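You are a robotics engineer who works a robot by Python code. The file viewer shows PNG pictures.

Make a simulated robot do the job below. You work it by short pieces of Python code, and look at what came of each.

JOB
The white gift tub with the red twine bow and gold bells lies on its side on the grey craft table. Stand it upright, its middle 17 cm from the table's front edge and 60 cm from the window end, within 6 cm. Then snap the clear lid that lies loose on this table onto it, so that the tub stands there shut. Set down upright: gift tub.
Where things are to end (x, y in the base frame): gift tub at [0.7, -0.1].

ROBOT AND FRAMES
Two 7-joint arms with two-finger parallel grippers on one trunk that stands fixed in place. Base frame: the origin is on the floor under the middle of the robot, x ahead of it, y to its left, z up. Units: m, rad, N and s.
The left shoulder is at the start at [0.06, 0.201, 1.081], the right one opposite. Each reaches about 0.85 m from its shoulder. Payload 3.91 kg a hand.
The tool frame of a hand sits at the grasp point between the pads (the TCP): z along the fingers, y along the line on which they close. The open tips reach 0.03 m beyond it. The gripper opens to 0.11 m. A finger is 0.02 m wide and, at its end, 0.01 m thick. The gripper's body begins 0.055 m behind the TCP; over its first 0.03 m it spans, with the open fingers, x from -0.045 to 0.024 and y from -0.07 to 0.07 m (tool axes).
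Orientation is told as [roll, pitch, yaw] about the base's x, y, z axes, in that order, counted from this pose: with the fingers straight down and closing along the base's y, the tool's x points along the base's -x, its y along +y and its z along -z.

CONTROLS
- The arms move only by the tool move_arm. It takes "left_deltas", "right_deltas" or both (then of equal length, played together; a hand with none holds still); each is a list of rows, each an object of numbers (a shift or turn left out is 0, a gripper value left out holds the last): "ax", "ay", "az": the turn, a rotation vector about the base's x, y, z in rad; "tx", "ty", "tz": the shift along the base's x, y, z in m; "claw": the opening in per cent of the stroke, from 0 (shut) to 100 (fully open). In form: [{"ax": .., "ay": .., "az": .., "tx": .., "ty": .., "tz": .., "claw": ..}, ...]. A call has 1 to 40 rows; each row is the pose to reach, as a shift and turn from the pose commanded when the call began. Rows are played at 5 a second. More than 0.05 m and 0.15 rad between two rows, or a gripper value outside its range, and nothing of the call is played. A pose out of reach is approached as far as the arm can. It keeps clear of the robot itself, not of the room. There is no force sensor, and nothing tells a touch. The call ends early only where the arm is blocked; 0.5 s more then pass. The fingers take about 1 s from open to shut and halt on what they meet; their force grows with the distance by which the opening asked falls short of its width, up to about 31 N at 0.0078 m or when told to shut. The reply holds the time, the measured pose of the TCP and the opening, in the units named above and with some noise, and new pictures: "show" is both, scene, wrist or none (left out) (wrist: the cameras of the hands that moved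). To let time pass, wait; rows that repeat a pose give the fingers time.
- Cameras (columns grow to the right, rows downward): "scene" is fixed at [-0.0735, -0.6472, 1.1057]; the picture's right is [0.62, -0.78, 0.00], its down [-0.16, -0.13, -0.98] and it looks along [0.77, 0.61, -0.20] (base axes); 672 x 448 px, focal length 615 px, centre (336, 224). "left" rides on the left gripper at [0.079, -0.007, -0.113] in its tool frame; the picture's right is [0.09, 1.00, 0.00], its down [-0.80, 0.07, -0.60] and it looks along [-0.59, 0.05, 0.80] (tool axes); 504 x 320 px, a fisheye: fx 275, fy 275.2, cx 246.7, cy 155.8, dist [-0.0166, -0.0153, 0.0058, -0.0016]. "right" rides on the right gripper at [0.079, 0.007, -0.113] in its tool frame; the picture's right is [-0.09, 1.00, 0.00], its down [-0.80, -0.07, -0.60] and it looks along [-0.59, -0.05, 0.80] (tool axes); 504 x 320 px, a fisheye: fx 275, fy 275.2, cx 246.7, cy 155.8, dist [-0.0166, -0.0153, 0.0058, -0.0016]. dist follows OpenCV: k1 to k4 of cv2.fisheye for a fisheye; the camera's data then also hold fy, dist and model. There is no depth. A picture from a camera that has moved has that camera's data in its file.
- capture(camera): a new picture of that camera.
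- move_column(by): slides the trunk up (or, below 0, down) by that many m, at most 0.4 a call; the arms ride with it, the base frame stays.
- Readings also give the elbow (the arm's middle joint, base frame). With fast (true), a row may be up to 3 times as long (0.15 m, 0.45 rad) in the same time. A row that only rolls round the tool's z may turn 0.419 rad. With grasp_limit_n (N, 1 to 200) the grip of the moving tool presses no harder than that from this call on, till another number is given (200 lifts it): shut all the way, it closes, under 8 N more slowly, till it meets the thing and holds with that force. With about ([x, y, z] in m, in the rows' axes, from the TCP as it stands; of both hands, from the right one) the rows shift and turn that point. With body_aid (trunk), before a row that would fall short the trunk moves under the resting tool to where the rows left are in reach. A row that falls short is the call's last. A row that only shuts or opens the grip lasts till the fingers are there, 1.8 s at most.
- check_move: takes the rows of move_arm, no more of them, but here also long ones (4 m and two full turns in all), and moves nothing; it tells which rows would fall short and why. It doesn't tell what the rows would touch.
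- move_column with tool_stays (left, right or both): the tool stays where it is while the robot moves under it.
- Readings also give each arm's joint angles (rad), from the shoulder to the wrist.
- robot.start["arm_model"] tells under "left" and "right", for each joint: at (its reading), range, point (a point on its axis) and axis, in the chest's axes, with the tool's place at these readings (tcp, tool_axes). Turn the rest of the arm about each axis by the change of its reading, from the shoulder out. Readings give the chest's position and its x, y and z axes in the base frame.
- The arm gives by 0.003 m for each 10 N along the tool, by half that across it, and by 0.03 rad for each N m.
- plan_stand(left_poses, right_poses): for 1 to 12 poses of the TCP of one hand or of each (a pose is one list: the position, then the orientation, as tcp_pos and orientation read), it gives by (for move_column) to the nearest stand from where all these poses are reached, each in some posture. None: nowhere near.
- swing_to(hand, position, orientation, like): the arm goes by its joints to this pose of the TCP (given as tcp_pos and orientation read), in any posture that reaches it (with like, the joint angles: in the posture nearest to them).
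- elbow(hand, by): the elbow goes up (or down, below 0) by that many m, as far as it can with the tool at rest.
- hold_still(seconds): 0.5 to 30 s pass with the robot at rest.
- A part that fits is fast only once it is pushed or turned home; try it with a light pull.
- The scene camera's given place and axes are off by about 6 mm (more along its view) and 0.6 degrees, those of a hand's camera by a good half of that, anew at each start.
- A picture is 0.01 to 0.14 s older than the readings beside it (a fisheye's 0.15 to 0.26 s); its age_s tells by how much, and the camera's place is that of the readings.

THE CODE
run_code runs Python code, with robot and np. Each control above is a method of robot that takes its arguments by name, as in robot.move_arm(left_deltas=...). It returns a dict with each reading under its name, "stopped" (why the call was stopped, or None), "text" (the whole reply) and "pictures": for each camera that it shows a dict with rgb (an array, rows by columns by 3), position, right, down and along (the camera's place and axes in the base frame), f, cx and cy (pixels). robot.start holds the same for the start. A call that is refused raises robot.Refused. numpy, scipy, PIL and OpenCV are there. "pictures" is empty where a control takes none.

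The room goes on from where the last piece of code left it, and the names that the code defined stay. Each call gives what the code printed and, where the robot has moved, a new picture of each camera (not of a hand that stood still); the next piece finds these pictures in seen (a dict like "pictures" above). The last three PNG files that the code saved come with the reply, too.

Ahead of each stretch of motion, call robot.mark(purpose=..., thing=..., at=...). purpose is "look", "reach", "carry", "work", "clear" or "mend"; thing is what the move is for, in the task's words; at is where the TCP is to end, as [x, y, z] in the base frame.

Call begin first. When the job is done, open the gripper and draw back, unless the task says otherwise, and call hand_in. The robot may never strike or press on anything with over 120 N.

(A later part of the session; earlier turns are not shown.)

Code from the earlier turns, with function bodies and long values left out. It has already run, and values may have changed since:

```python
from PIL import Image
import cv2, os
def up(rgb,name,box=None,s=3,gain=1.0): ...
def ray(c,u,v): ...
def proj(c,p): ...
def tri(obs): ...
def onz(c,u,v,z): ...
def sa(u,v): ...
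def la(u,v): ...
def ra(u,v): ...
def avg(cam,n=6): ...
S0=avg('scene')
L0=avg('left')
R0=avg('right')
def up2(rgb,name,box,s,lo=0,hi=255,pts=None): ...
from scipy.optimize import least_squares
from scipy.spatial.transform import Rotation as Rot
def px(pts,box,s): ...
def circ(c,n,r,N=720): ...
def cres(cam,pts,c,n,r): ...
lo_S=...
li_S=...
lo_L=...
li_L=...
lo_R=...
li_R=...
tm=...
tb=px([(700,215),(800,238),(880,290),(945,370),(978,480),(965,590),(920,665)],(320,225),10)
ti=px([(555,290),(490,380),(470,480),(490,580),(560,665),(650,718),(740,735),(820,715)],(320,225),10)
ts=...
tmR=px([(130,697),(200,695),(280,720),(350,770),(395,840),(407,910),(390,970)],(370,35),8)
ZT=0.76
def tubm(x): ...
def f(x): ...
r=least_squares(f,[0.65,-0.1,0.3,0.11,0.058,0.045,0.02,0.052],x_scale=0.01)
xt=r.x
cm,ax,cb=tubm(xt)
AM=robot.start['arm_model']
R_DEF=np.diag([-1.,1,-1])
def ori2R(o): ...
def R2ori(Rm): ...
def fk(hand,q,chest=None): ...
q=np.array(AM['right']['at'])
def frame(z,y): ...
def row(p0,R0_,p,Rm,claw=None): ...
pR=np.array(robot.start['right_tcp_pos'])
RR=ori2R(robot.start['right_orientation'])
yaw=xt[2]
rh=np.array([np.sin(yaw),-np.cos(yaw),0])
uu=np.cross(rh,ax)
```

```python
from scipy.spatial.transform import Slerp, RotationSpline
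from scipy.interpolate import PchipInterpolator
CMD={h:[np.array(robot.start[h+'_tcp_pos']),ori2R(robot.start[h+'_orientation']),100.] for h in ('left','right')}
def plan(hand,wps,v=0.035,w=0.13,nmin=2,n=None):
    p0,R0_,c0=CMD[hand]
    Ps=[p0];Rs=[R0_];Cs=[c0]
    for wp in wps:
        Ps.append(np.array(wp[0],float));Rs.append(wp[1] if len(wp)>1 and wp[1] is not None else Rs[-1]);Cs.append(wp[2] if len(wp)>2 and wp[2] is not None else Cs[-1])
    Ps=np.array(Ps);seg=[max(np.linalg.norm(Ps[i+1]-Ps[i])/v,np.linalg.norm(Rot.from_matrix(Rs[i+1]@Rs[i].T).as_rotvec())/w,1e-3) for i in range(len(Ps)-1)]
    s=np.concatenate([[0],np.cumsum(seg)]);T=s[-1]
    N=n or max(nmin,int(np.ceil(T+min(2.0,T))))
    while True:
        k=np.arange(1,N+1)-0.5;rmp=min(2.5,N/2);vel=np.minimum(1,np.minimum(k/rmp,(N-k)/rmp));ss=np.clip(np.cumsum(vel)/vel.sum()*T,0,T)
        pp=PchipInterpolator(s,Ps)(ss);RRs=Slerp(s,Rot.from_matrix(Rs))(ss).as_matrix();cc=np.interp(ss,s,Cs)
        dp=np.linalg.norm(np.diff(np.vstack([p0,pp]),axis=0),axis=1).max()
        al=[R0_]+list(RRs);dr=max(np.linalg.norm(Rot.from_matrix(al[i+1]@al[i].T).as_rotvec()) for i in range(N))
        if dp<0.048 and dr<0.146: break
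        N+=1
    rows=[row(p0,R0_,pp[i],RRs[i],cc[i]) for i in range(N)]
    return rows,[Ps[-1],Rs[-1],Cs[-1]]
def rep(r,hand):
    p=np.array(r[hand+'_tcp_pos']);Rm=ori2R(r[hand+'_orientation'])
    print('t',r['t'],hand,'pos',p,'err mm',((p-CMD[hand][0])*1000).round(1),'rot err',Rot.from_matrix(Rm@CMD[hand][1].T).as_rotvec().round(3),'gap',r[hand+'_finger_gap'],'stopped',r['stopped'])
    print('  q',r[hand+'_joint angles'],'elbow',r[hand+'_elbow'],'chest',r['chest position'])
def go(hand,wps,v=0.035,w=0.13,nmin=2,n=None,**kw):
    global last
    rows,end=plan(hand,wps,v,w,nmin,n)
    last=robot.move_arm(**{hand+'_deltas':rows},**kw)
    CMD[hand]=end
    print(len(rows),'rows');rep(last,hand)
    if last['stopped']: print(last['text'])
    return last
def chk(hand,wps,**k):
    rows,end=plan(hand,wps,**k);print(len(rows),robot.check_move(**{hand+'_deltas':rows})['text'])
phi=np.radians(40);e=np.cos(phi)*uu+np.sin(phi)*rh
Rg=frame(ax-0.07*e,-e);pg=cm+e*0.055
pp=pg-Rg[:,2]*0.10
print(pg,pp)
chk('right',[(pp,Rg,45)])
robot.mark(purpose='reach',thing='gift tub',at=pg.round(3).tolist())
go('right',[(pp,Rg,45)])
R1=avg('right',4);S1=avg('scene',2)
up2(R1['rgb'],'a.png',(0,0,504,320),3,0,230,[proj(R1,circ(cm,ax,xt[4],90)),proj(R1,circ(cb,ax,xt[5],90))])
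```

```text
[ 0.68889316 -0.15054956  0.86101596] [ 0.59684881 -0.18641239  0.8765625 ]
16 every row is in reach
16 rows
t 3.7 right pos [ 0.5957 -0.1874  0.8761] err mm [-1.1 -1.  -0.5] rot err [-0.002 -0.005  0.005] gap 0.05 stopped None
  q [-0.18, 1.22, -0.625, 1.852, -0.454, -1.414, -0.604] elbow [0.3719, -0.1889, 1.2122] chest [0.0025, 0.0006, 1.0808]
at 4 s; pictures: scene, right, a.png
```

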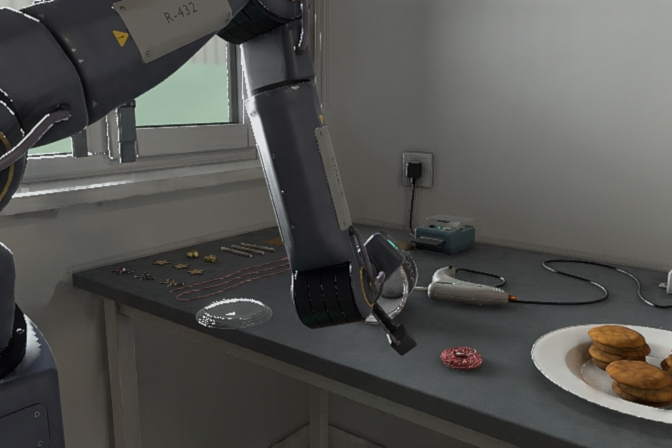

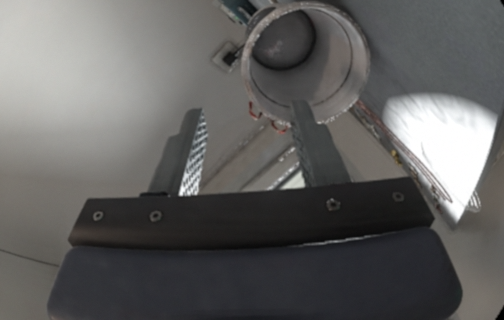

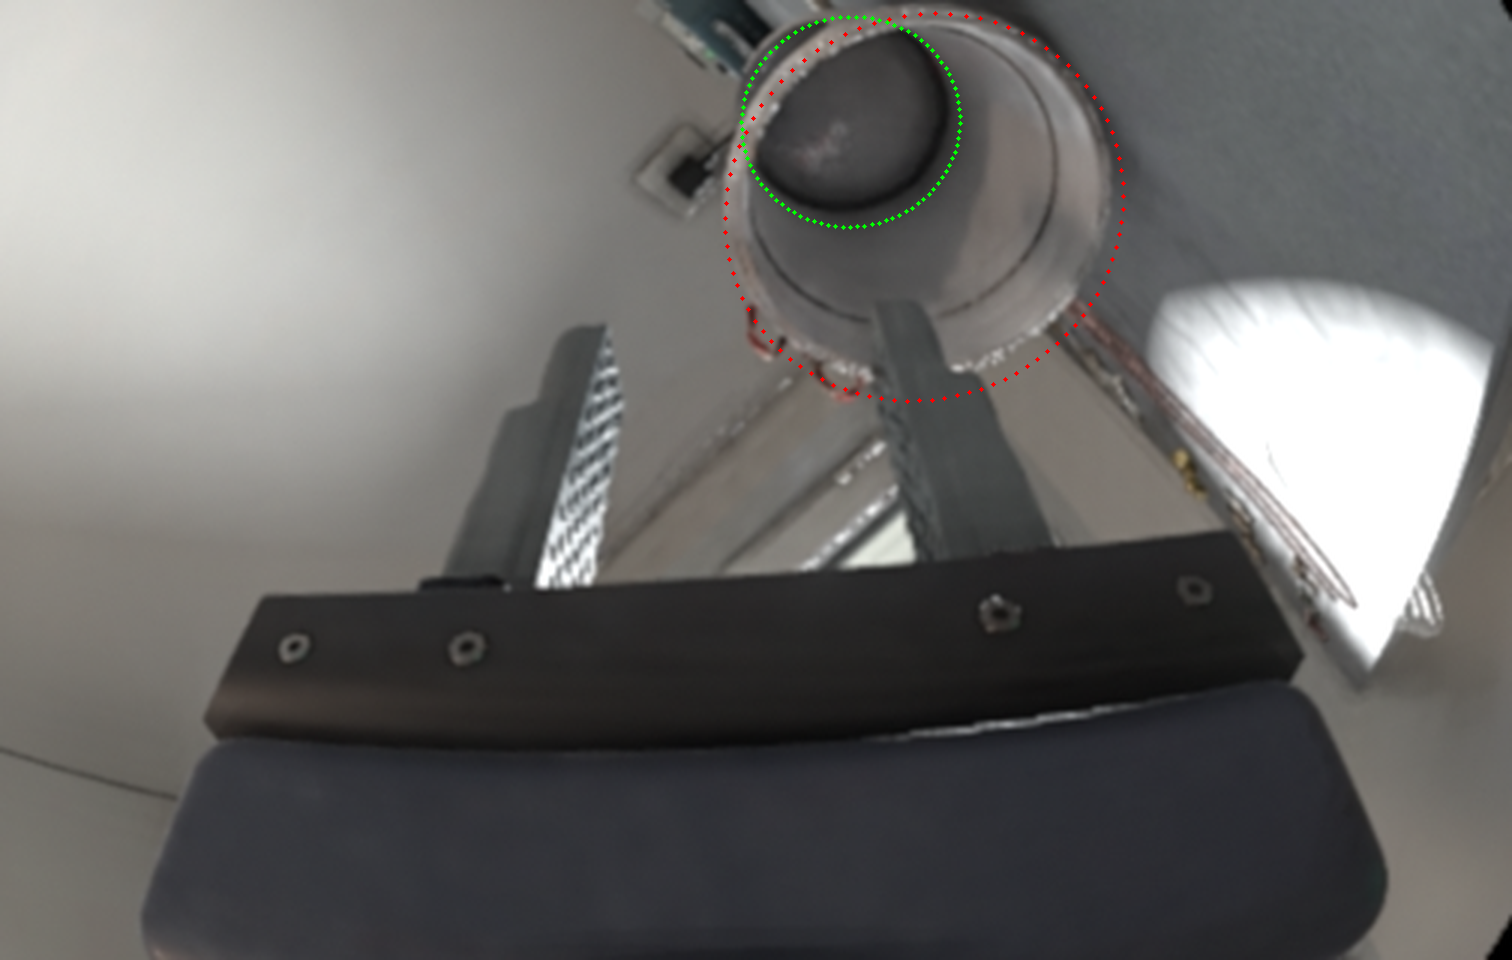

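```python
up2(R1['rgb'],'a.png',(225,0,385,140),8,10,200)
up2(R1['rgb'],'b.png',(160,85,340,200),8,10,200)
Rm_=ori2R(last['right_orientation']);pm_=np.array(last['right_tcp_pos'])
def camtool(c,r,hand):
    Rm=ori2R(r[hand+'_orientation']);p=np.array(r[hand+'_tcp_pos'])
    return Rm.T@(c['position']-p),Rm.T@np.stack([c['right'],c['down'],c['along']],1)
print(camtool(R1,last,'right'))
for y in (-0.025,0.025):
    for x in (-0.01,0.01):
        q=proj(R1,pm_+Rm_@np.array([x,y,0.03]))[0];print(x,y,q,(q-[160,85]+0.5)*8)
```

```text
(array([ 0.0787155 ,  0.00745363, -0.11224773]), array([[-0.09101121, -0.80137723, -0.59120368],
       [ 0.99581645, -0.0713887 , -0.05659043],
       [ 0.00316612, -0.59390238,  0.804572  ]]))
-0.01 -0.025 [208.24567108 137.89612259] [389.96536865 427.1689807 ]
0.01 -0.025 [202.66890874 109.18429219] [345.35126994 197.47433748]
-0.01 0.025 [289.3140416  131.78636164] [1038.51233277  378.29089311]
0.01 0.025 [288.91556415 102.21404601] [1035.32451319  141.71236807]
at 4 s; pictures: a.png, b.png
```

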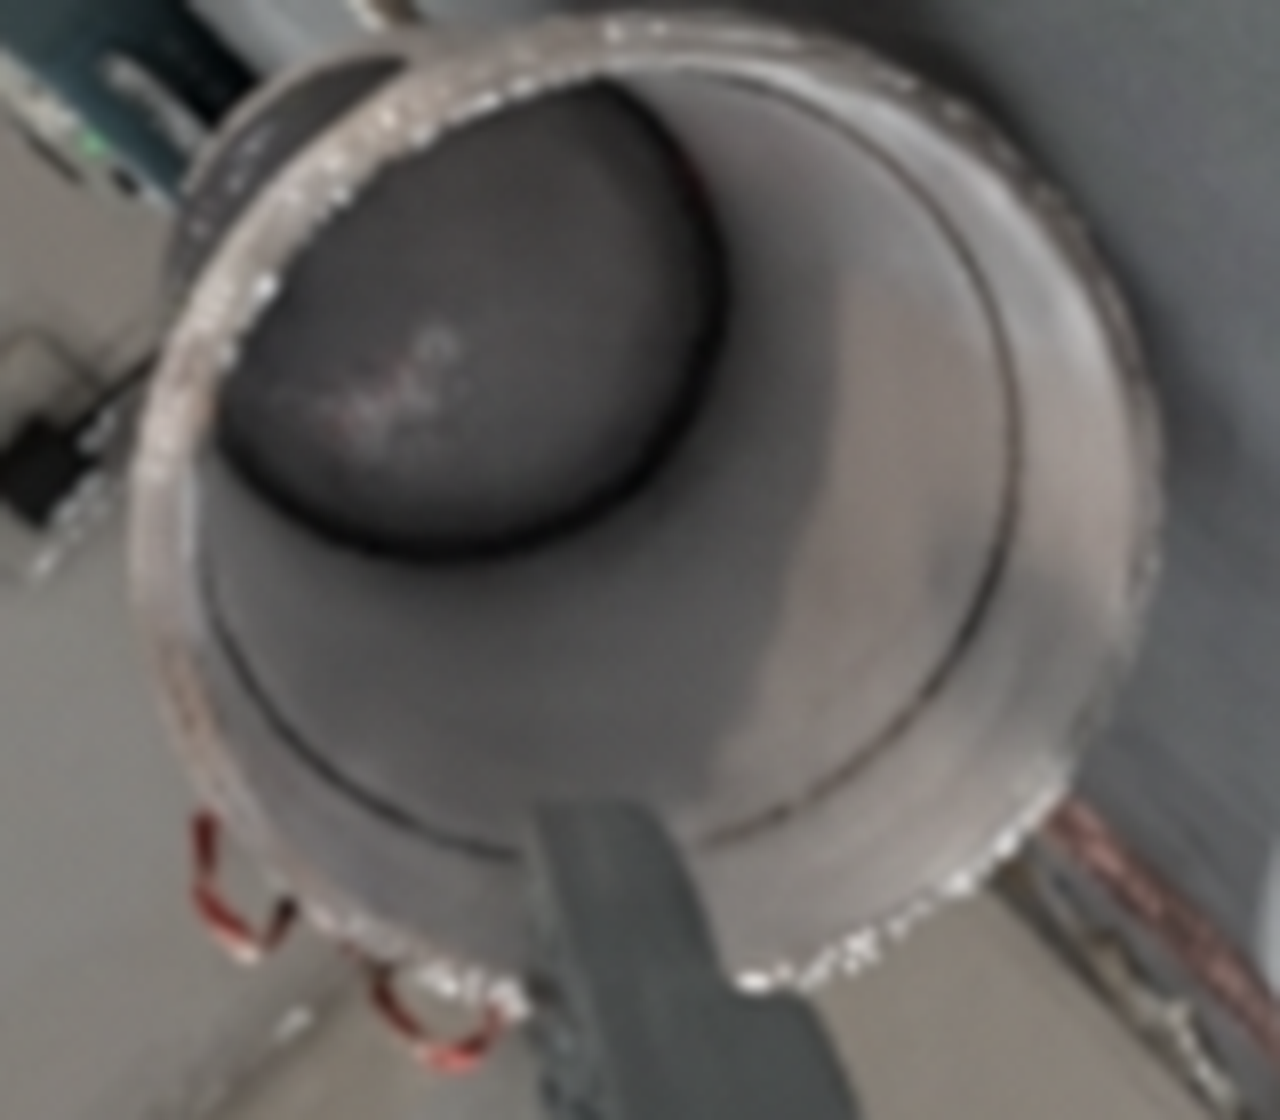

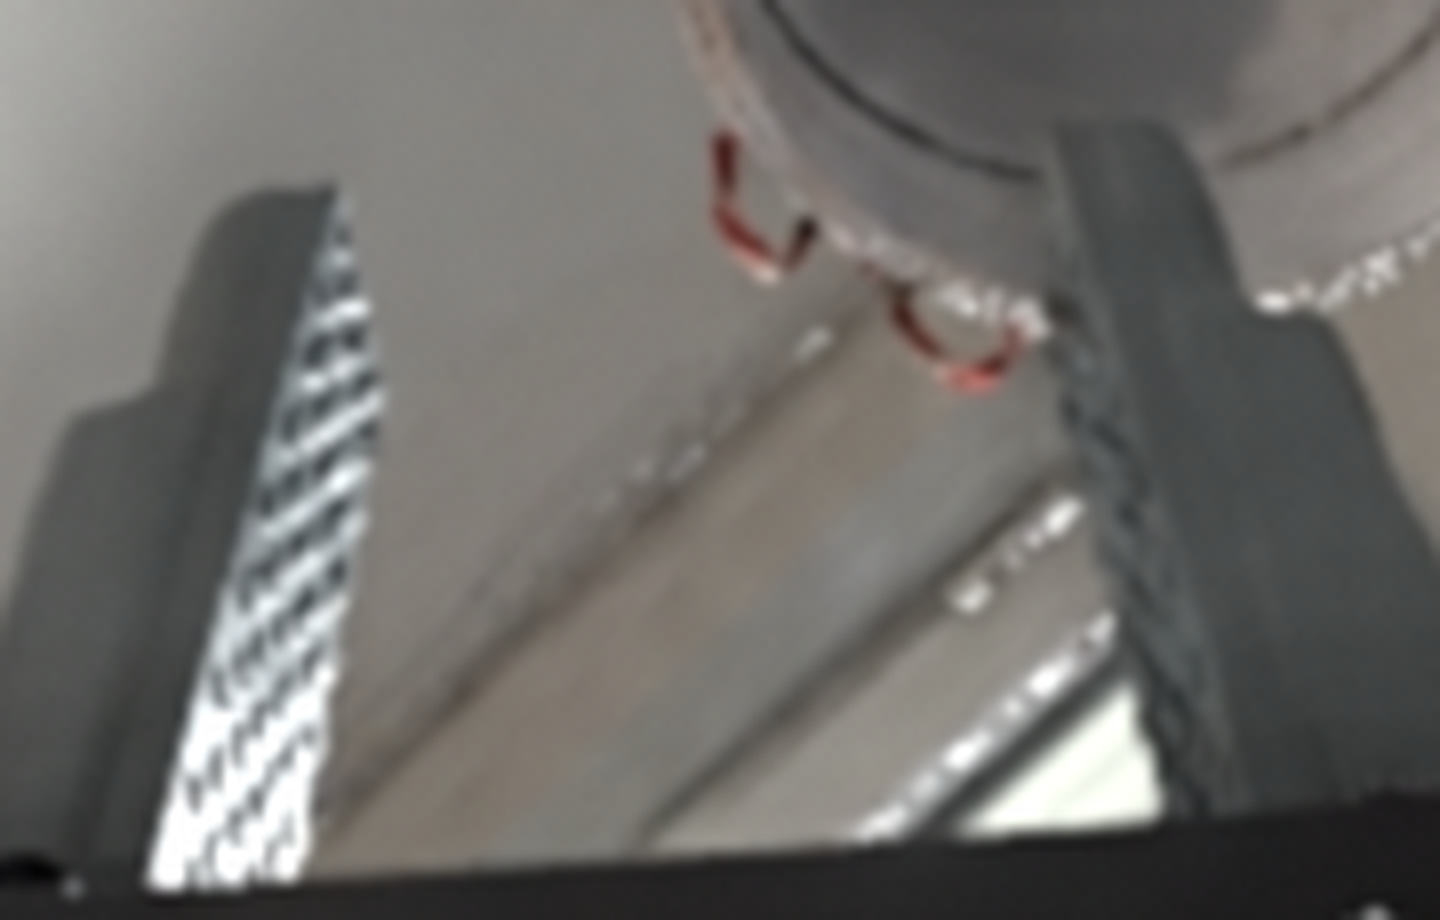

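```python
bx=(225,0)
m1=px([(130,540),(145,400),(200,275),(300,150),(420,60),(540,22),(660,10),(800,35),(940,95),(1060,200),(1135,330),(1165,470),(1150,610),(1080,770),(960,895),(860,965),(750,995),(500,1010),(400,980),(300,915),(210,810),(150,680)],bx,8)
s1=px([(205,570),(240,670),(310,760),(400,825),(510,857),(720,840),(830,785),(930,695),(995,570),(1016,440),(1000,310),(940,205),(850,125),(750,80)],bx,8)
i1=px([(225,440),(290,510),(380,548),(470,552),(560,525),(650,460),(705,370),(722,280),(700,190),(650,115),(610,85)],bx,8)
b1=px([(165,260),(195,175),(260,105),(330,55),(400,35)],bx,8)
def adj(c,d):
    c=dict(c);Rr=Rot.from_rotvec(d[3:6]).as_matrix();c['position']=np.array(c['position'])+d[:3]
    for k in ('right','down','along'): c[k]=Rr@np.array(c[k])
    return c
def tubm2(x):
    cx,cy,cz,yaw,tl,H=x[:6]
    ax=np.array([np.cos(yaw)*np.cos(tl),np.sin(yaw)*np.cos(tl),-np.sin(tl)]);cm=np.array([cx,cy,cz]);return cm,ax,cm+ax*H
def f(x):
    cm,ax,cb=tubm2(x);H,rm,rb,ds,rs,di,ri,zt=x[5:13];Sx=adj(S0,x[13:19]);Rx=adj(R1,x[19:25])
    ct=np.cos(x[4])
    return np.concatenate([cres(Sx,tm,cm,ax,rm)/0.5,cres(Sx,tb,cb,ax,rb)/0.5,cres(Sx,ti,cb-ax*di,ax,ri)/0.5,cres(Sx,ts,cm+ax*ds,ax,rs)/0.5,
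      cres(Rx,m1,cm,ax,rm)/0.7,cres(Rx,b1,cb,ax,rb)/0.7,cres(Rx,i1,cb-ax*di,ax,ri)/0.5,cres(Rx,s1,cm+ax*ds,ax,rs)/0.5,
      [(cm[2]-rm*ct-zt)/0.001,(cb[2]-rb*ct-zt)/0.002,(zt-0.76)/0.004,(di-0.005)/0.004],x[13:16]/0.005,x[16:19]/0.007,x[19:22]/0.002,x[22:25]/0.005])
x0=np.concatenate([cm,[xt[2],0.1,0.124,0.059,0.046,0.02,0.05,0.006,0.042,0.76],np.zeros(12)])
r=least_squares(f,x0,x_scale=0.01);xt2=r.x;print(r.x[:13].round(4),r.x[13:].round(4),np.abs(r.fun).mean())
cm2,ax2,cb2=tubm2(r.x);print(cm2,ax2,cb2)
Rx=adj(R1,r.x[19:25])
up2(R1['rgb'],'a.png',(225,0,385,140),8,10,200,[proj(Rx,circ(cm2,ax2,r.x[6],120)),proj(Rx,circ(cb2,ax2,r.x[7],90)),proj(Rx,circ(cm2+ax2*r.x[8],ax2,r.x[9],90))])
```

```text
[ 6.822e-01 -1.161e-01  8.173e-01  3.248e-01  1.037e-01  1.291e-01
  5.980e-02  4.670e-02  2.430e-02  5.150e-02 -2.000e-04  4.460e-02
  7.578e-01] [-0.0014  0.0015 -0.002   0.0001 -0.0034 -0.0052  0.0002 -0.0002  0.0009
  0.0003  0.0024  0.0041] 0.6027458966657536
[ 0.68220621 -0.11613201  0.81727391] [ 0.94261201  0.31744817 -0.10348558] [ 0.80391075 -0.07514496  0.80391246]
at 4 s; pictures: a.png
```

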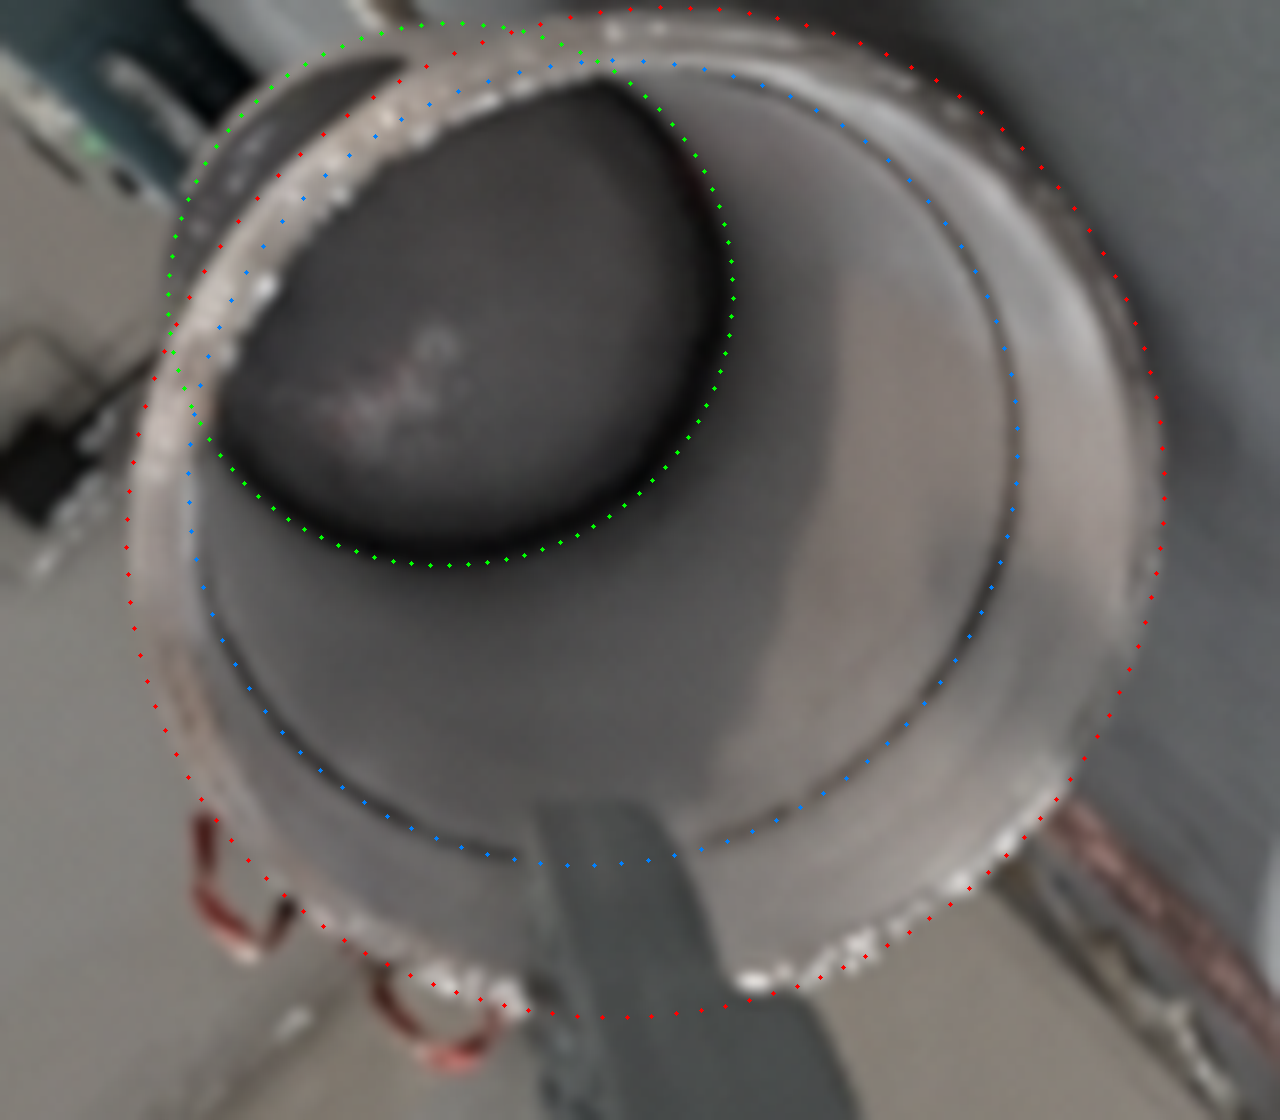

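```python
yaw=xt2[3];rh=np.array([np.sin(yaw),-np.cos(yaw),0]);uu=np.cross(rh,ax2)
e=np.cos(phi)*uu+np.sin(phi)*rh
Rg=frame(ax2-0.09*e,-e);pg=cm2+e*0.0565+Rg[:,2]*0.007
off=np.array(last['right_tcp_pos'])-CMD['right'][0]
print(pg,off,pg+Rg@np.array([0.079,0.007,-0.113]))
robot.mark(purpose='reach',thing='gift tub',at=pg.round(3).tolist())
go('right',[(pg-Rg[:,2]*0.05-off*0.7,Rg,38),(pg-off*0.7,Rg,32)],v=0.022)
R2=avg('right',2)
up2(R2['rgb'],'a.png',(0,0,504,320),3,0,230,[proj(R2,circ(cm2,ax2,xt2[6],90)),proj(R2,circ(cb2,ax2,xt2[7],90))])
```

```text
[ 0.70443798 -0.14654103  0.85912347] [-0.00114881 -0.00098761 -0.0004625 ] [ 0.61297976 -0.24334053  0.82273322]
8 rows
t 7.1 right pos [ 0.7027 -0.1458  0.86  ] err mm [-2.5  0.   0.6] rot err [ 0.005 -0.002 -0.002] gap 0.0354 stopped None
  q [-0.187, 1.337, -0.562, 1.435, -0.424, -1.079, -0.508] elbow [0.3826, -0.1719, 1.175] chest [0.0027, 0.0008, 1.0809]
at 7 s; pictures: scene, right, a.png
```

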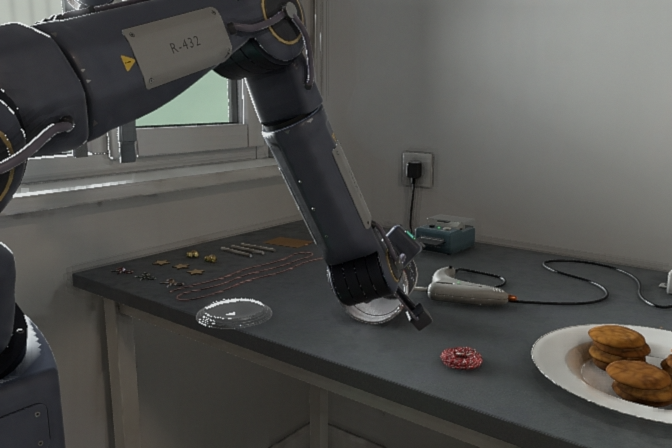

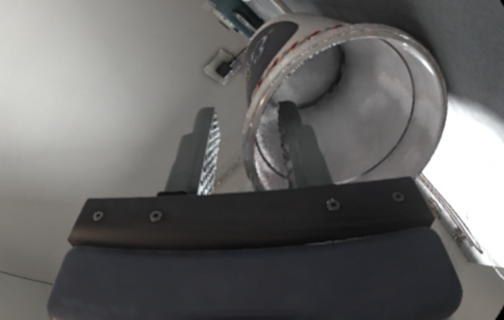

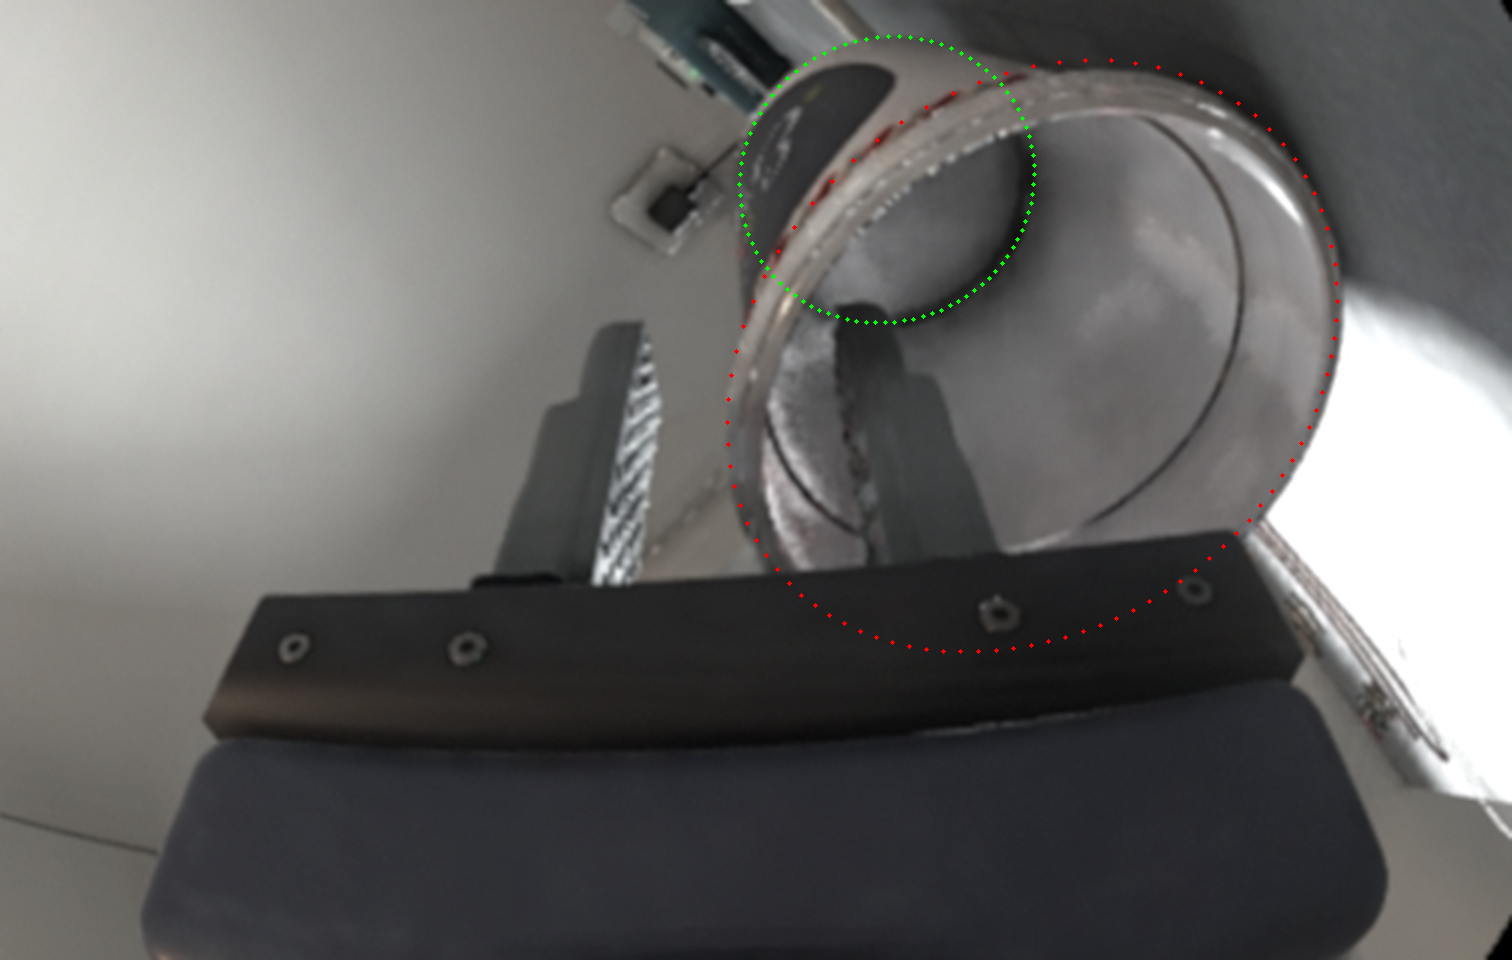

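```python
def grip(hand,claw,lim=None):
    global last
    kw={} if lim is None else dict(grasp_limit_n=lim)
    last=robot.move_arm(**{hand+'_deltas':[dict(claw=claw)]},**kw);CMD[hand][2]=claw;rep(last,hand);return last
grip('right',0,20)
R3=avg('right',2);last3=last
up2(R3['rgb'],'a.png',(200,0,470,210),5,0,230,[proj(R3,circ(cm2,ax2,xt2[6],90)),proj(R3,circ(cb2,ax2,xt2[7],90))])
```

```text
t 8.7 right pos [ 0.7029 -0.1459  0.8602] err mm [-2.3 -0.1  0.8] rot err [0.002 0.005 0.   ] gap 0.0083 stopped None
  q [-0.187, 1.333, -0.562, 1.435, -0.426, -1.072, -0.504] elbow [0.3825, -0.1709, 1.1743] chest [0.0027, 0.0008, 1.0809]
at 9 s; pictures: scene, right, a.png
```

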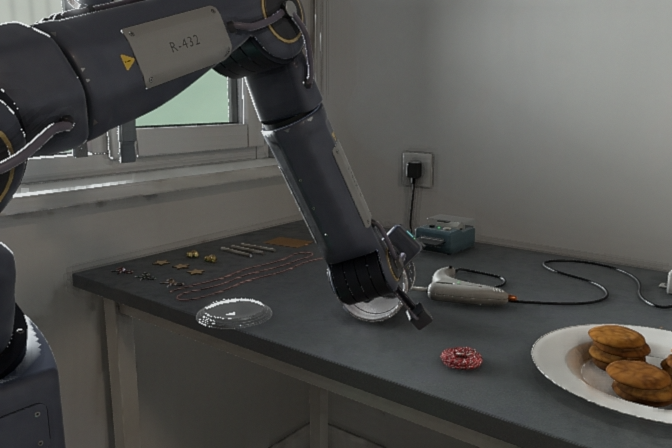

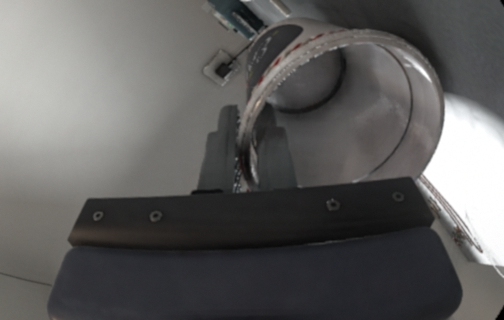

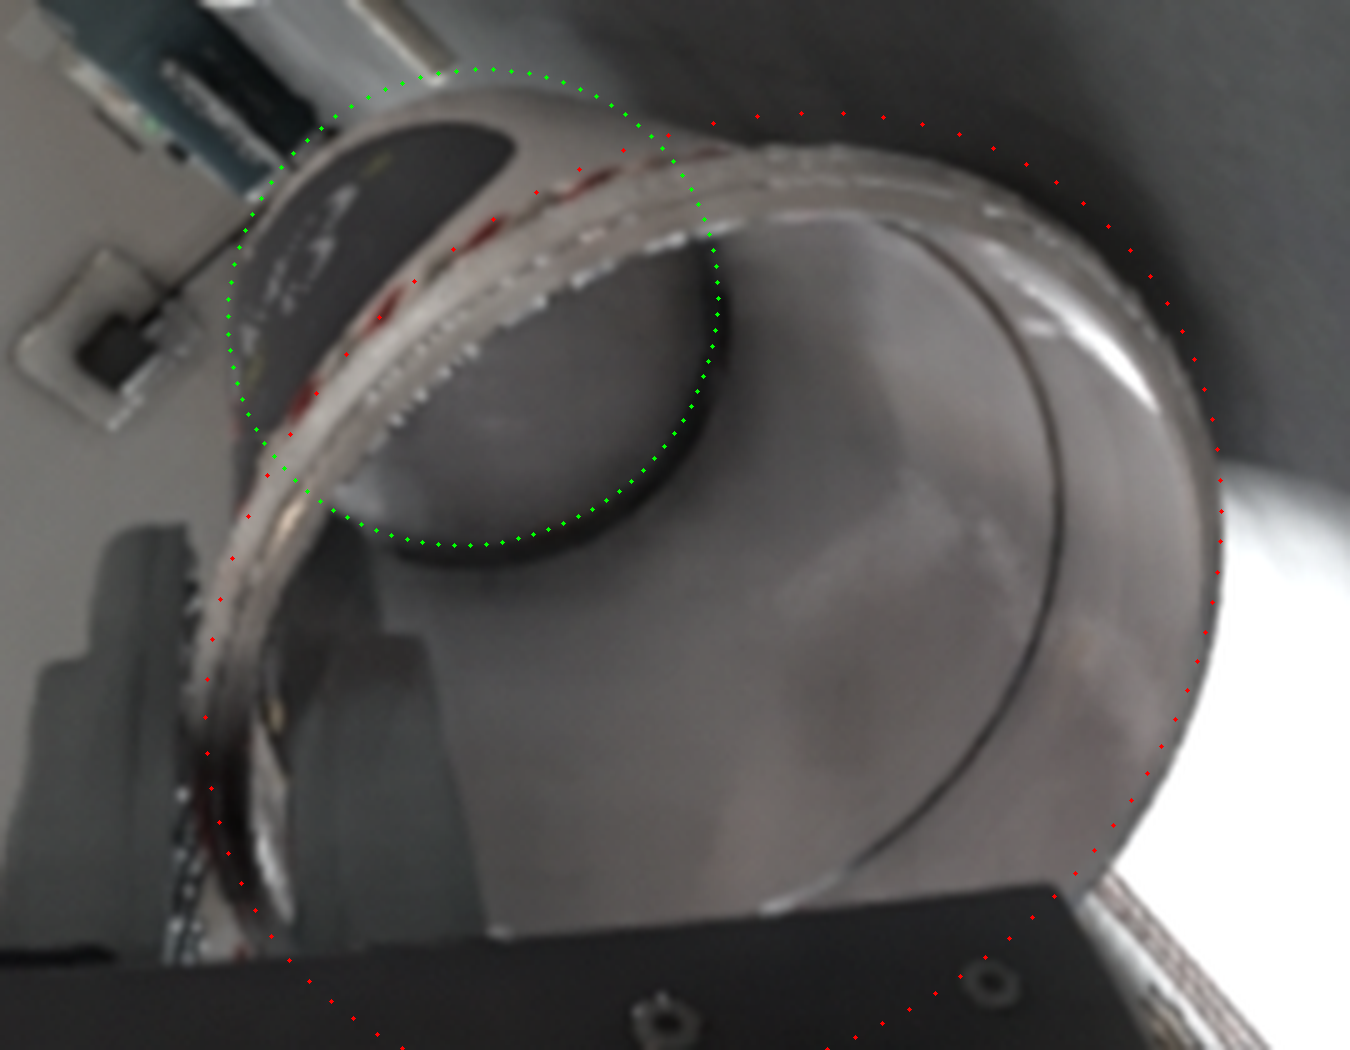

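```python
bx=(200,0)
m3=px([(192,720),(205,600),(255,480),(850,147),(960,170),(1060,230),(1150,320),(1205,430),(1224,540),(1215,660),(1175,775),(1120,860)],bx,5)
s3=px([(890,225),(960,275),(1020,345),(1055,440),(1060,530),(1040,640),(990,740),(920,815),(860,862)],bx,5)
i3=px([(400,555),(480,560),(560,545),(640,500),(700,420),(722,330),(712,250)],bx,5)
b3=px([(240,260),(290,175),(370,118),(450,90),(530,88)],bx,5)
H,rm,rb,ds,rs,di,ri=xt2[5:12]
def fit_tub(obs,x0):
    # obs: list of (cam, pts, kind, sigma)
    def un(x):
        a=Rot.from_rotvec(B0@x[3:5]).apply(a0);return x[:3],a
    c0,a0=x0;t1=np.cross(a0,[0.3,0.5,0.1]);t1/=np.linalg.norm(t1);B0=np.stack([t1,np.cross(a0,t1)],1)
    def f(x):
        c,a=un(x);o=[]
        for cam,pts,k,sg in obs:
            d,r_={'m':(0,rm),'s':(ds,rs),'i':(H-di,ri),'b':(H,rb)}[k];o.append(cres(cam,pts,c+a*d,a,r_)/sg)
        return np.concatenate(o)
    r=least_squares(f,np.concatenate([c0,[0,0]]),x_scale=0.01);print('res',np.abs(r.fun).mean().round(2));return un(r.x)
cm3,ax3=fit_tub([(R3,m3,'m',1),(R3,s3,'s',0.5),(R3,i3,'i',0.7),(R3,b3,'b',1)],(cm2,ax2))
print(cm3,ax3,cm3-cm2,ax3-ax2)
Rm_=ori2R(last['right_orientation']);pm_=np.array(last['right_tcp_pos'])
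c_t=Rm_.T@(cm3-pm_);a_t=Rm_.T@ax3;print(c_t,a_t)
for nm,(u,v,z) in dict(nozzle=(415,288,0.775),gunfront=(430,298,0.76),gunback=(505,303,0.76),handle=(445,270,0.775)).items(): print(nm,onz(S0,u,v,z).round(3))
ZT=0.758
def upright_R(a_t,az):
    Ra=Rot.align_vectors([[0,0,1.]],[a_t])[0].as_matrix()
    return ori2R([0,0,az])@Ra
TGT=np.array([0.686,-0.104])
Rf=upright_R(a_t,np.radians(-8));pf=np.array([*TGT,ZT+H+0.02])-Rf@c_t
print(pf,R2ori(Rf))
p0,R0_,_=CMD['right'];sl=Slerp([0,1],Rot.from_matrix([R0_,Rf]))
wps=[(p0+[-0.004,0,0.035],sl(0.03).as_matrix()),(p0*0.6+pf*0.4+[-0.01,0,0.065],sl(0.4).as_matrix()),(pf+[0,0,0.018],sl(0.85).as_matrix()),(pf,Rf)]
rows,_=plan('right',wps,v=0.025,w=0.11)
for r_ in rows:
    Rr=Rot.from_rotvec([r_['ax'],r_['ay'],r_['az']]).as_matrix()@R0_;p=p0+[r_['tx'],r_['ty'],r_['tz']]
    c=p+Rr@c_t;a=Rr@a_t;pts=np.vstack([circ(c,a,rm,36),circ(c+a*H,a,rb,36)])
    print(p.round(3),'low',(pts[:,2].min()-ZT).round(3),'bottom',(c+a*H).round(3),'cam',(p+Rr@np.array([0.079,0.007,-0.113])).round(3))
chk('right',wps,v=0.025,w=0.11)
```

```text
res 0.9
[ 0.67952167 -0.11664676  0.8213411 ] [ 0.9332509   0.33838745 -0.12056824] [-0.00268454 -0.00051475  0.00406719] [-0.00936111  0.02093928 -0.01708266]
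[-0.00104611  0.05382481 -0.00375601] [-0.00816485 -0.06492083  0.99785701]
nozzle [ 0.828 -0.105  0.775]
gunfront [ 0.836 -0.131  0.76 ]
gunback [ 0.893 -0.245  0.76 ]
handle [ 0.964 -0.09   0.775]
[ 0.67747833 -0.15679551  0.89988037] [ 0.06496869  0.00816494 -0.13936101]
[ 0.705 -0.146  0.865] low 0.006 bottom [ 0.802 -0.073  0.81 ] cam [ 0.613 -0.242  0.829]
[ 0.703 -0.146  0.882] low 0.021 bottom [ 0.8   -0.074  0.826] cam [ 0.609 -0.241  0.847]
[ 0.7   -0.146  0.899] low 0.035 bottom [ 0.797 -0.077  0.839] cam [ 0.601 -0.237  0.867]
[ 0.697 -0.146  0.91 ] low 0.041 bottom [ 0.793 -0.081  0.844] cam [ 0.59  -0.23   0.884]
[ 0.694 -0.147  0.92 ] low 0.046 bottom [ 0.788 -0.086  0.848] cam [ 0.581 -0.223  0.901]
[ 0.691 -0.148  0.928] low 0.05 bottom [ 0.783 -0.09   0.851] cam [ 0.572 -0.216  0.917]
[ 0.689 -0.148  0.935] low 0.052 bottom [ 0.777 -0.095  0.851] cam [ 0.565 -0.209  0.932]
[ 0.686 -0.149  0.939] low 0.052 bottom [ 0.771 -0.098  0.849] cam [ 0.559 -0.202  0.945]
[ 0.684 -0.15   0.941] low 0.05 bottom [ 0.764 -0.102  0.846] cam [ 0.555 -0.195  0.956]
[ 0.683 -0.151  0.94 ] low 0.047 bottom [ 0.758 -0.104  0.84 ] cam [ 0.553 -0.189  0.965]
[ 0.682 -0.152  0.939] low 0.044 bottom [ 0.751 -0.107  0.835] cam [ 0.552 -0.182  0.974]
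[ 0.681 -0.153  0.937] low 0.041 bottom [ 0.744 -0.109  0.828] cam [ 0.552 -0.177  0.981]
[ 0.68  -0.154  0.934] low 0.038 bottom [ 0.736 -0.111  0.822] cam [ 0.554 -0.171  0.989]
[ 0.679 -0.155  0.931] low 0.034 bottom [ 0.729 -0.112  0.815] cam [ 0.557 -0.166  0.995]
[ 0.678 -0.156  0.927] low 0.032 bottom [ 0.721 -0.112  0.809] cam [ 0.562 -0.162  1.001]
[ 0.678 -0.157  0.923] low 0.029 bottom [ 0.713 -0.112  0.803] cam [ 0.568 -0.158  1.006]
[ 0.677 -0.157  0.919] low 0.028 bottom [ 0.706 -0.111  0.797] cam [ 0.575 -0.154  1.011]
[ 0.677 -0.157  0.913] low 0.026 bottom [ 0.699 -0.109  0.791] cam [ 0.583 -0.15   1.014]
[ 0.677 -0.157  0.906] low 0.023 bottom [ 0.692 -0.106  0.784] cam [ 0.592 -0.148  1.014]
[ 0.677 -0.157  0.901] low 0.021 bottom [ 0.687 -0.105  0.779] cam [ 0.598 -0.147  1.014]
[ 0.677 -0.157  0.9  ] low 0.02 bottom [ 0.686 -0.104  0.778] cam [ 0.6   -0.146  1.014]
21 every row is in reach
at 9 s; pictures: scene
```

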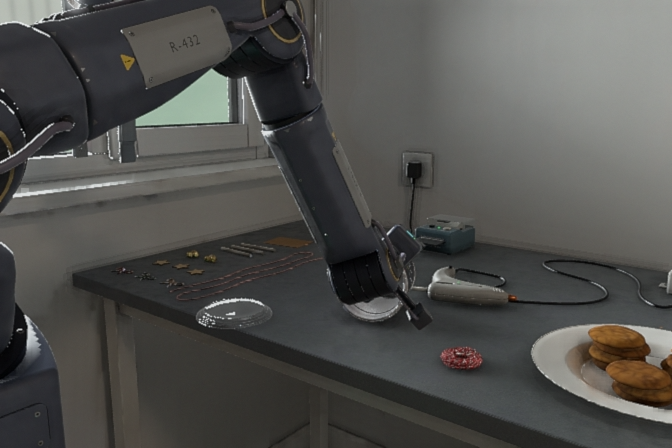

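```python
robot.mark(purpose='carry',thing='gift tub',at=(pf-[0,0,0.02]).round(3).tolist())
go('right',wps,v=0.025,w=0.11)
R4=avg('right',2);S4=avg('scene',3)
Rm_=ori2R(last['right_orientation']);pm_=np.array(last['right_tcp_pos'])
c4=pm_+Rm_@c_t;a4=Rm_@a_t;print(c4,a4)
dS=xt2[13:19];Sx=adj(S4,dS)
up2(R4['rgb'],'a.png',(200,0,470,210),5,0,230,[proj(R4,circ(c4,a4,rm,90)),proj(R4,circ(c4+a4*H,a4,rb,90)),proj(R4,circ(c4+a4*ds,a4,rs,90))])
up2(S4['rgb'],'b.png',(310,205,440,335),9,10,200,[proj(Sx,circ(c4,a4,rm,60)),proj(Sx,circ(c4+a4*H,a4,rb,60))])
```

```text
21 rows
t 13.3 right pos [ 0.6754 -0.1573  0.9018] err mm [-2.1 -0.5  1.9] rot err [ 0.003 -0.001  0.001] gap 0.0084 stopped None
  q [-0.173, 1.241, -0.353, 0.675, 0.056, 1.255, 0.173] elbow [0.3738, -0.186, 1.2039] chest [0.0022, 0.0002, 1.0812]
[ 0.68384685 -0.10451494  0.90919599] [ 5.80385640e-04  2.97969002e-03 -9.99995392e-01]
at 13 s; pictures: scene, right, a.png, b.png
```

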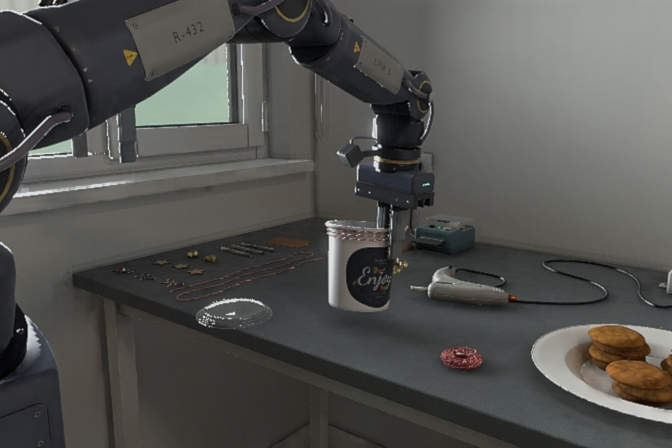

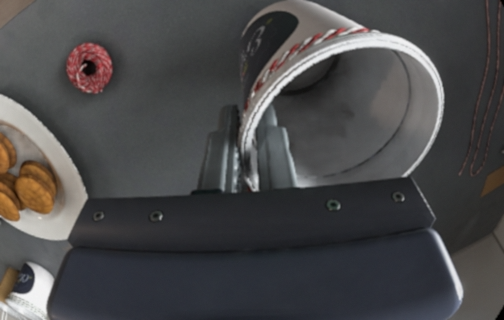

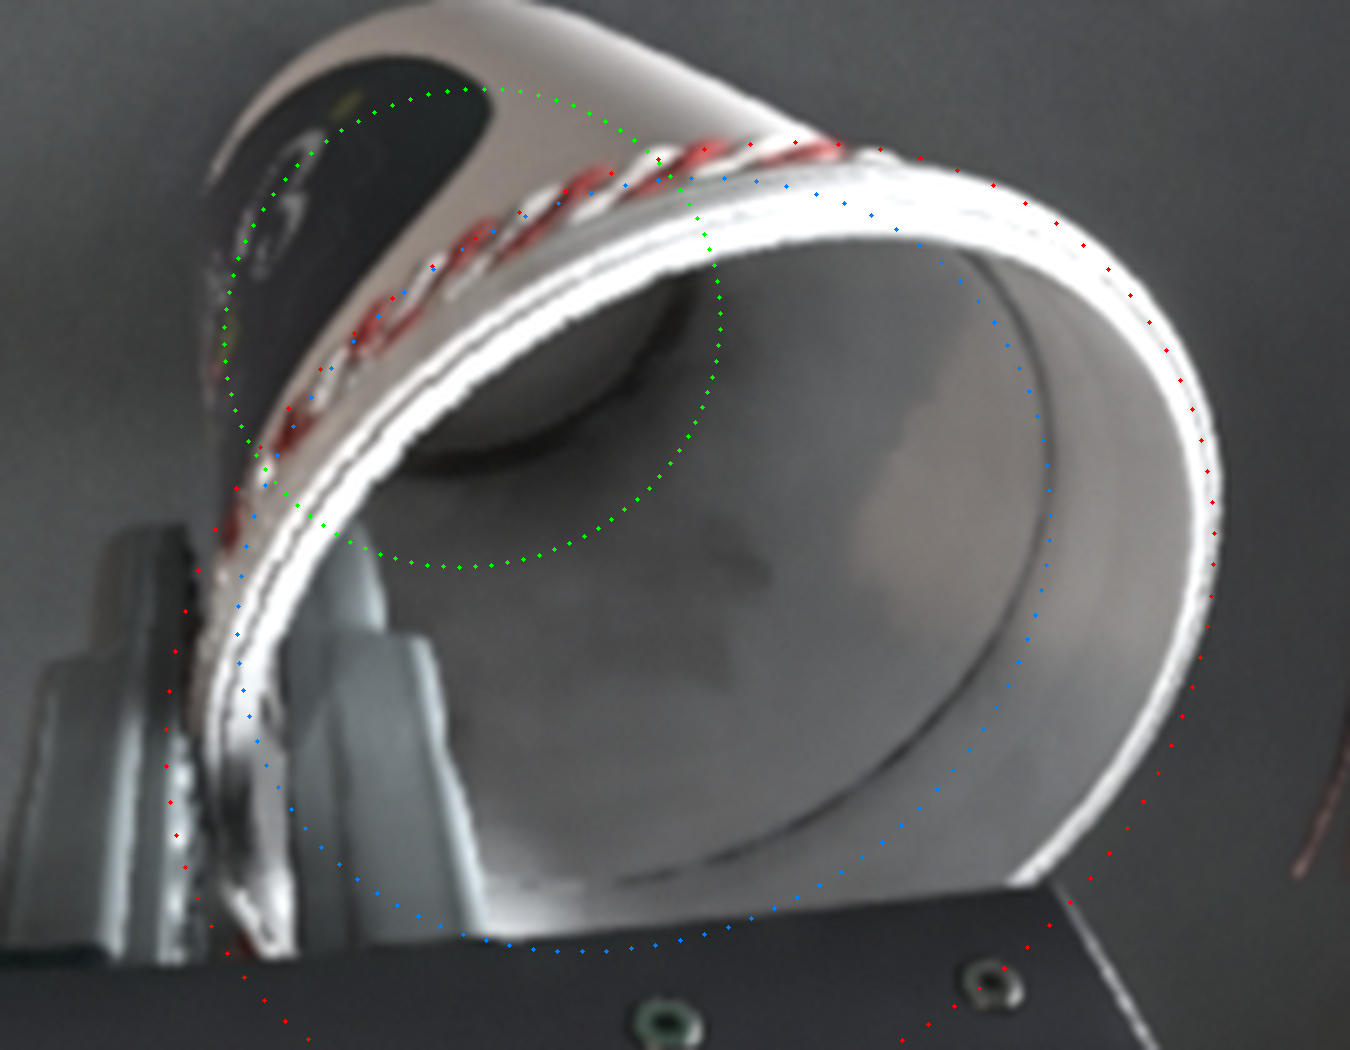

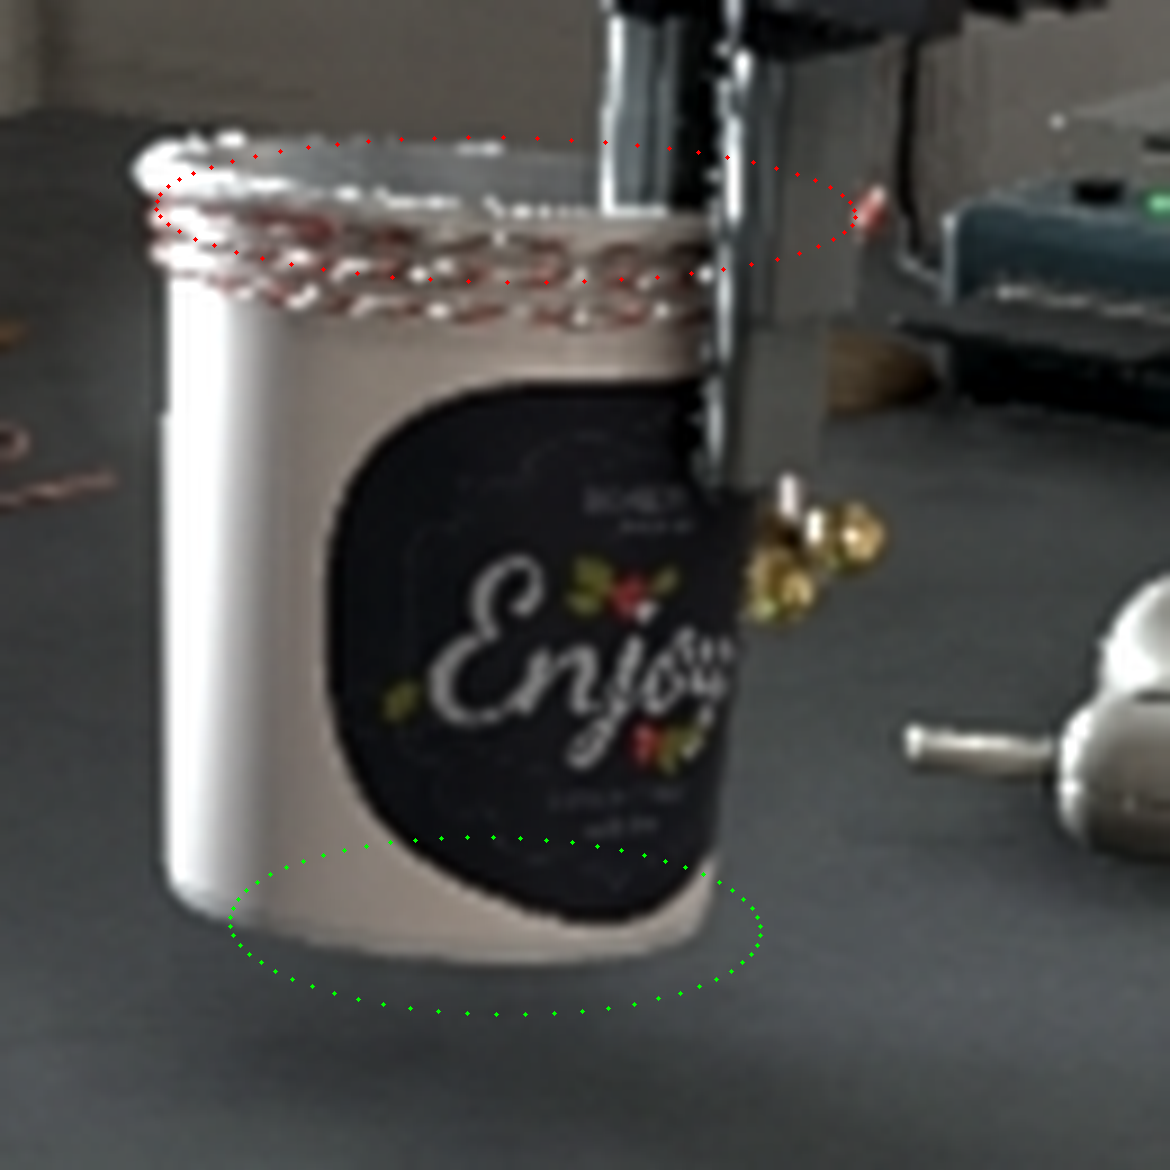

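```python
bx=(200,0)
m4=px([(205,720),(225,610),(290,490),(400,375),(520,290),(650,220),(780,182),(900,168),(1010,195),(1110,260),(1185,360),(1220,480),(1210,610),(1170,720),(1110,810),(1050,872)],bx,5)
s4=px([(975,258),(1025,330),(1050,420),(1050,510),(1025,600),(975,685),(900,758),(810,820),(720,860),(625,882)],bx,5)
i4=px([(410,465),(480,465),(560,437),(630,385),(675,320),(688,285)],bx,5)
b4=px([(215,170),(260,100),(330,42),(410,8)],bx,5)
bx=(310,205)
m4s=px([(133,170),(160,143),(230,135),(350,138),(480,145),(590,160)],bx,9)
b4s=px([(168,890),(200,912),(300,942),(400,958),(520,967),(620,960),(690,938)],bx,9)
print(fit_tub([(R4,m4,'m',1),(R4,s4,'s',0.5),(R4,i4,'i',0.7),(R4,b4,'b',1)],(c4,a4)))
cm4,ax4=fit_tub([(R4,m4,'m',1),(R4,s4,'s',0.5),(R4,i4,'i',0.7),(R4,b4,'b',1),(Sx,m4s,'m',1),(Sx,b4s,'b',1)],(c4,a4))
print(cm4,ax4,cm4+ax4*H)
up2(R4['rgb'],'a.png',(200,0,470,210),5,0,230,[proj(R4,circ(cm4,ax4,rm,90)),proj(R4,circ(cm4+ax4*H,ax4,rb,90)),proj(R4,circ(cm4+ax4*ds,ax4,rs,90))])
up2(S4['rgb'],'b.png',(310,205,440,335),9,10,200,[proj(Sx,circ(cm4,ax4,rm,60)),proj(Sx,circ(cm4+ax4*H,ax4,rb,60))])
```

```text
res 0.89
(array([ 0.68532781, -0.10153314,  0.90618935]), array([-0.1400941 , -0.01529313, -0.99002008]))
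res 1.76
[ 0.68492816 -0.10249593  0.90789928] [-0.14567651 -0.01419838 -0.98923039] [ 0.66611926 -0.10432914  0.78017566]
at 13 s; pictures: a.png, b.png
```

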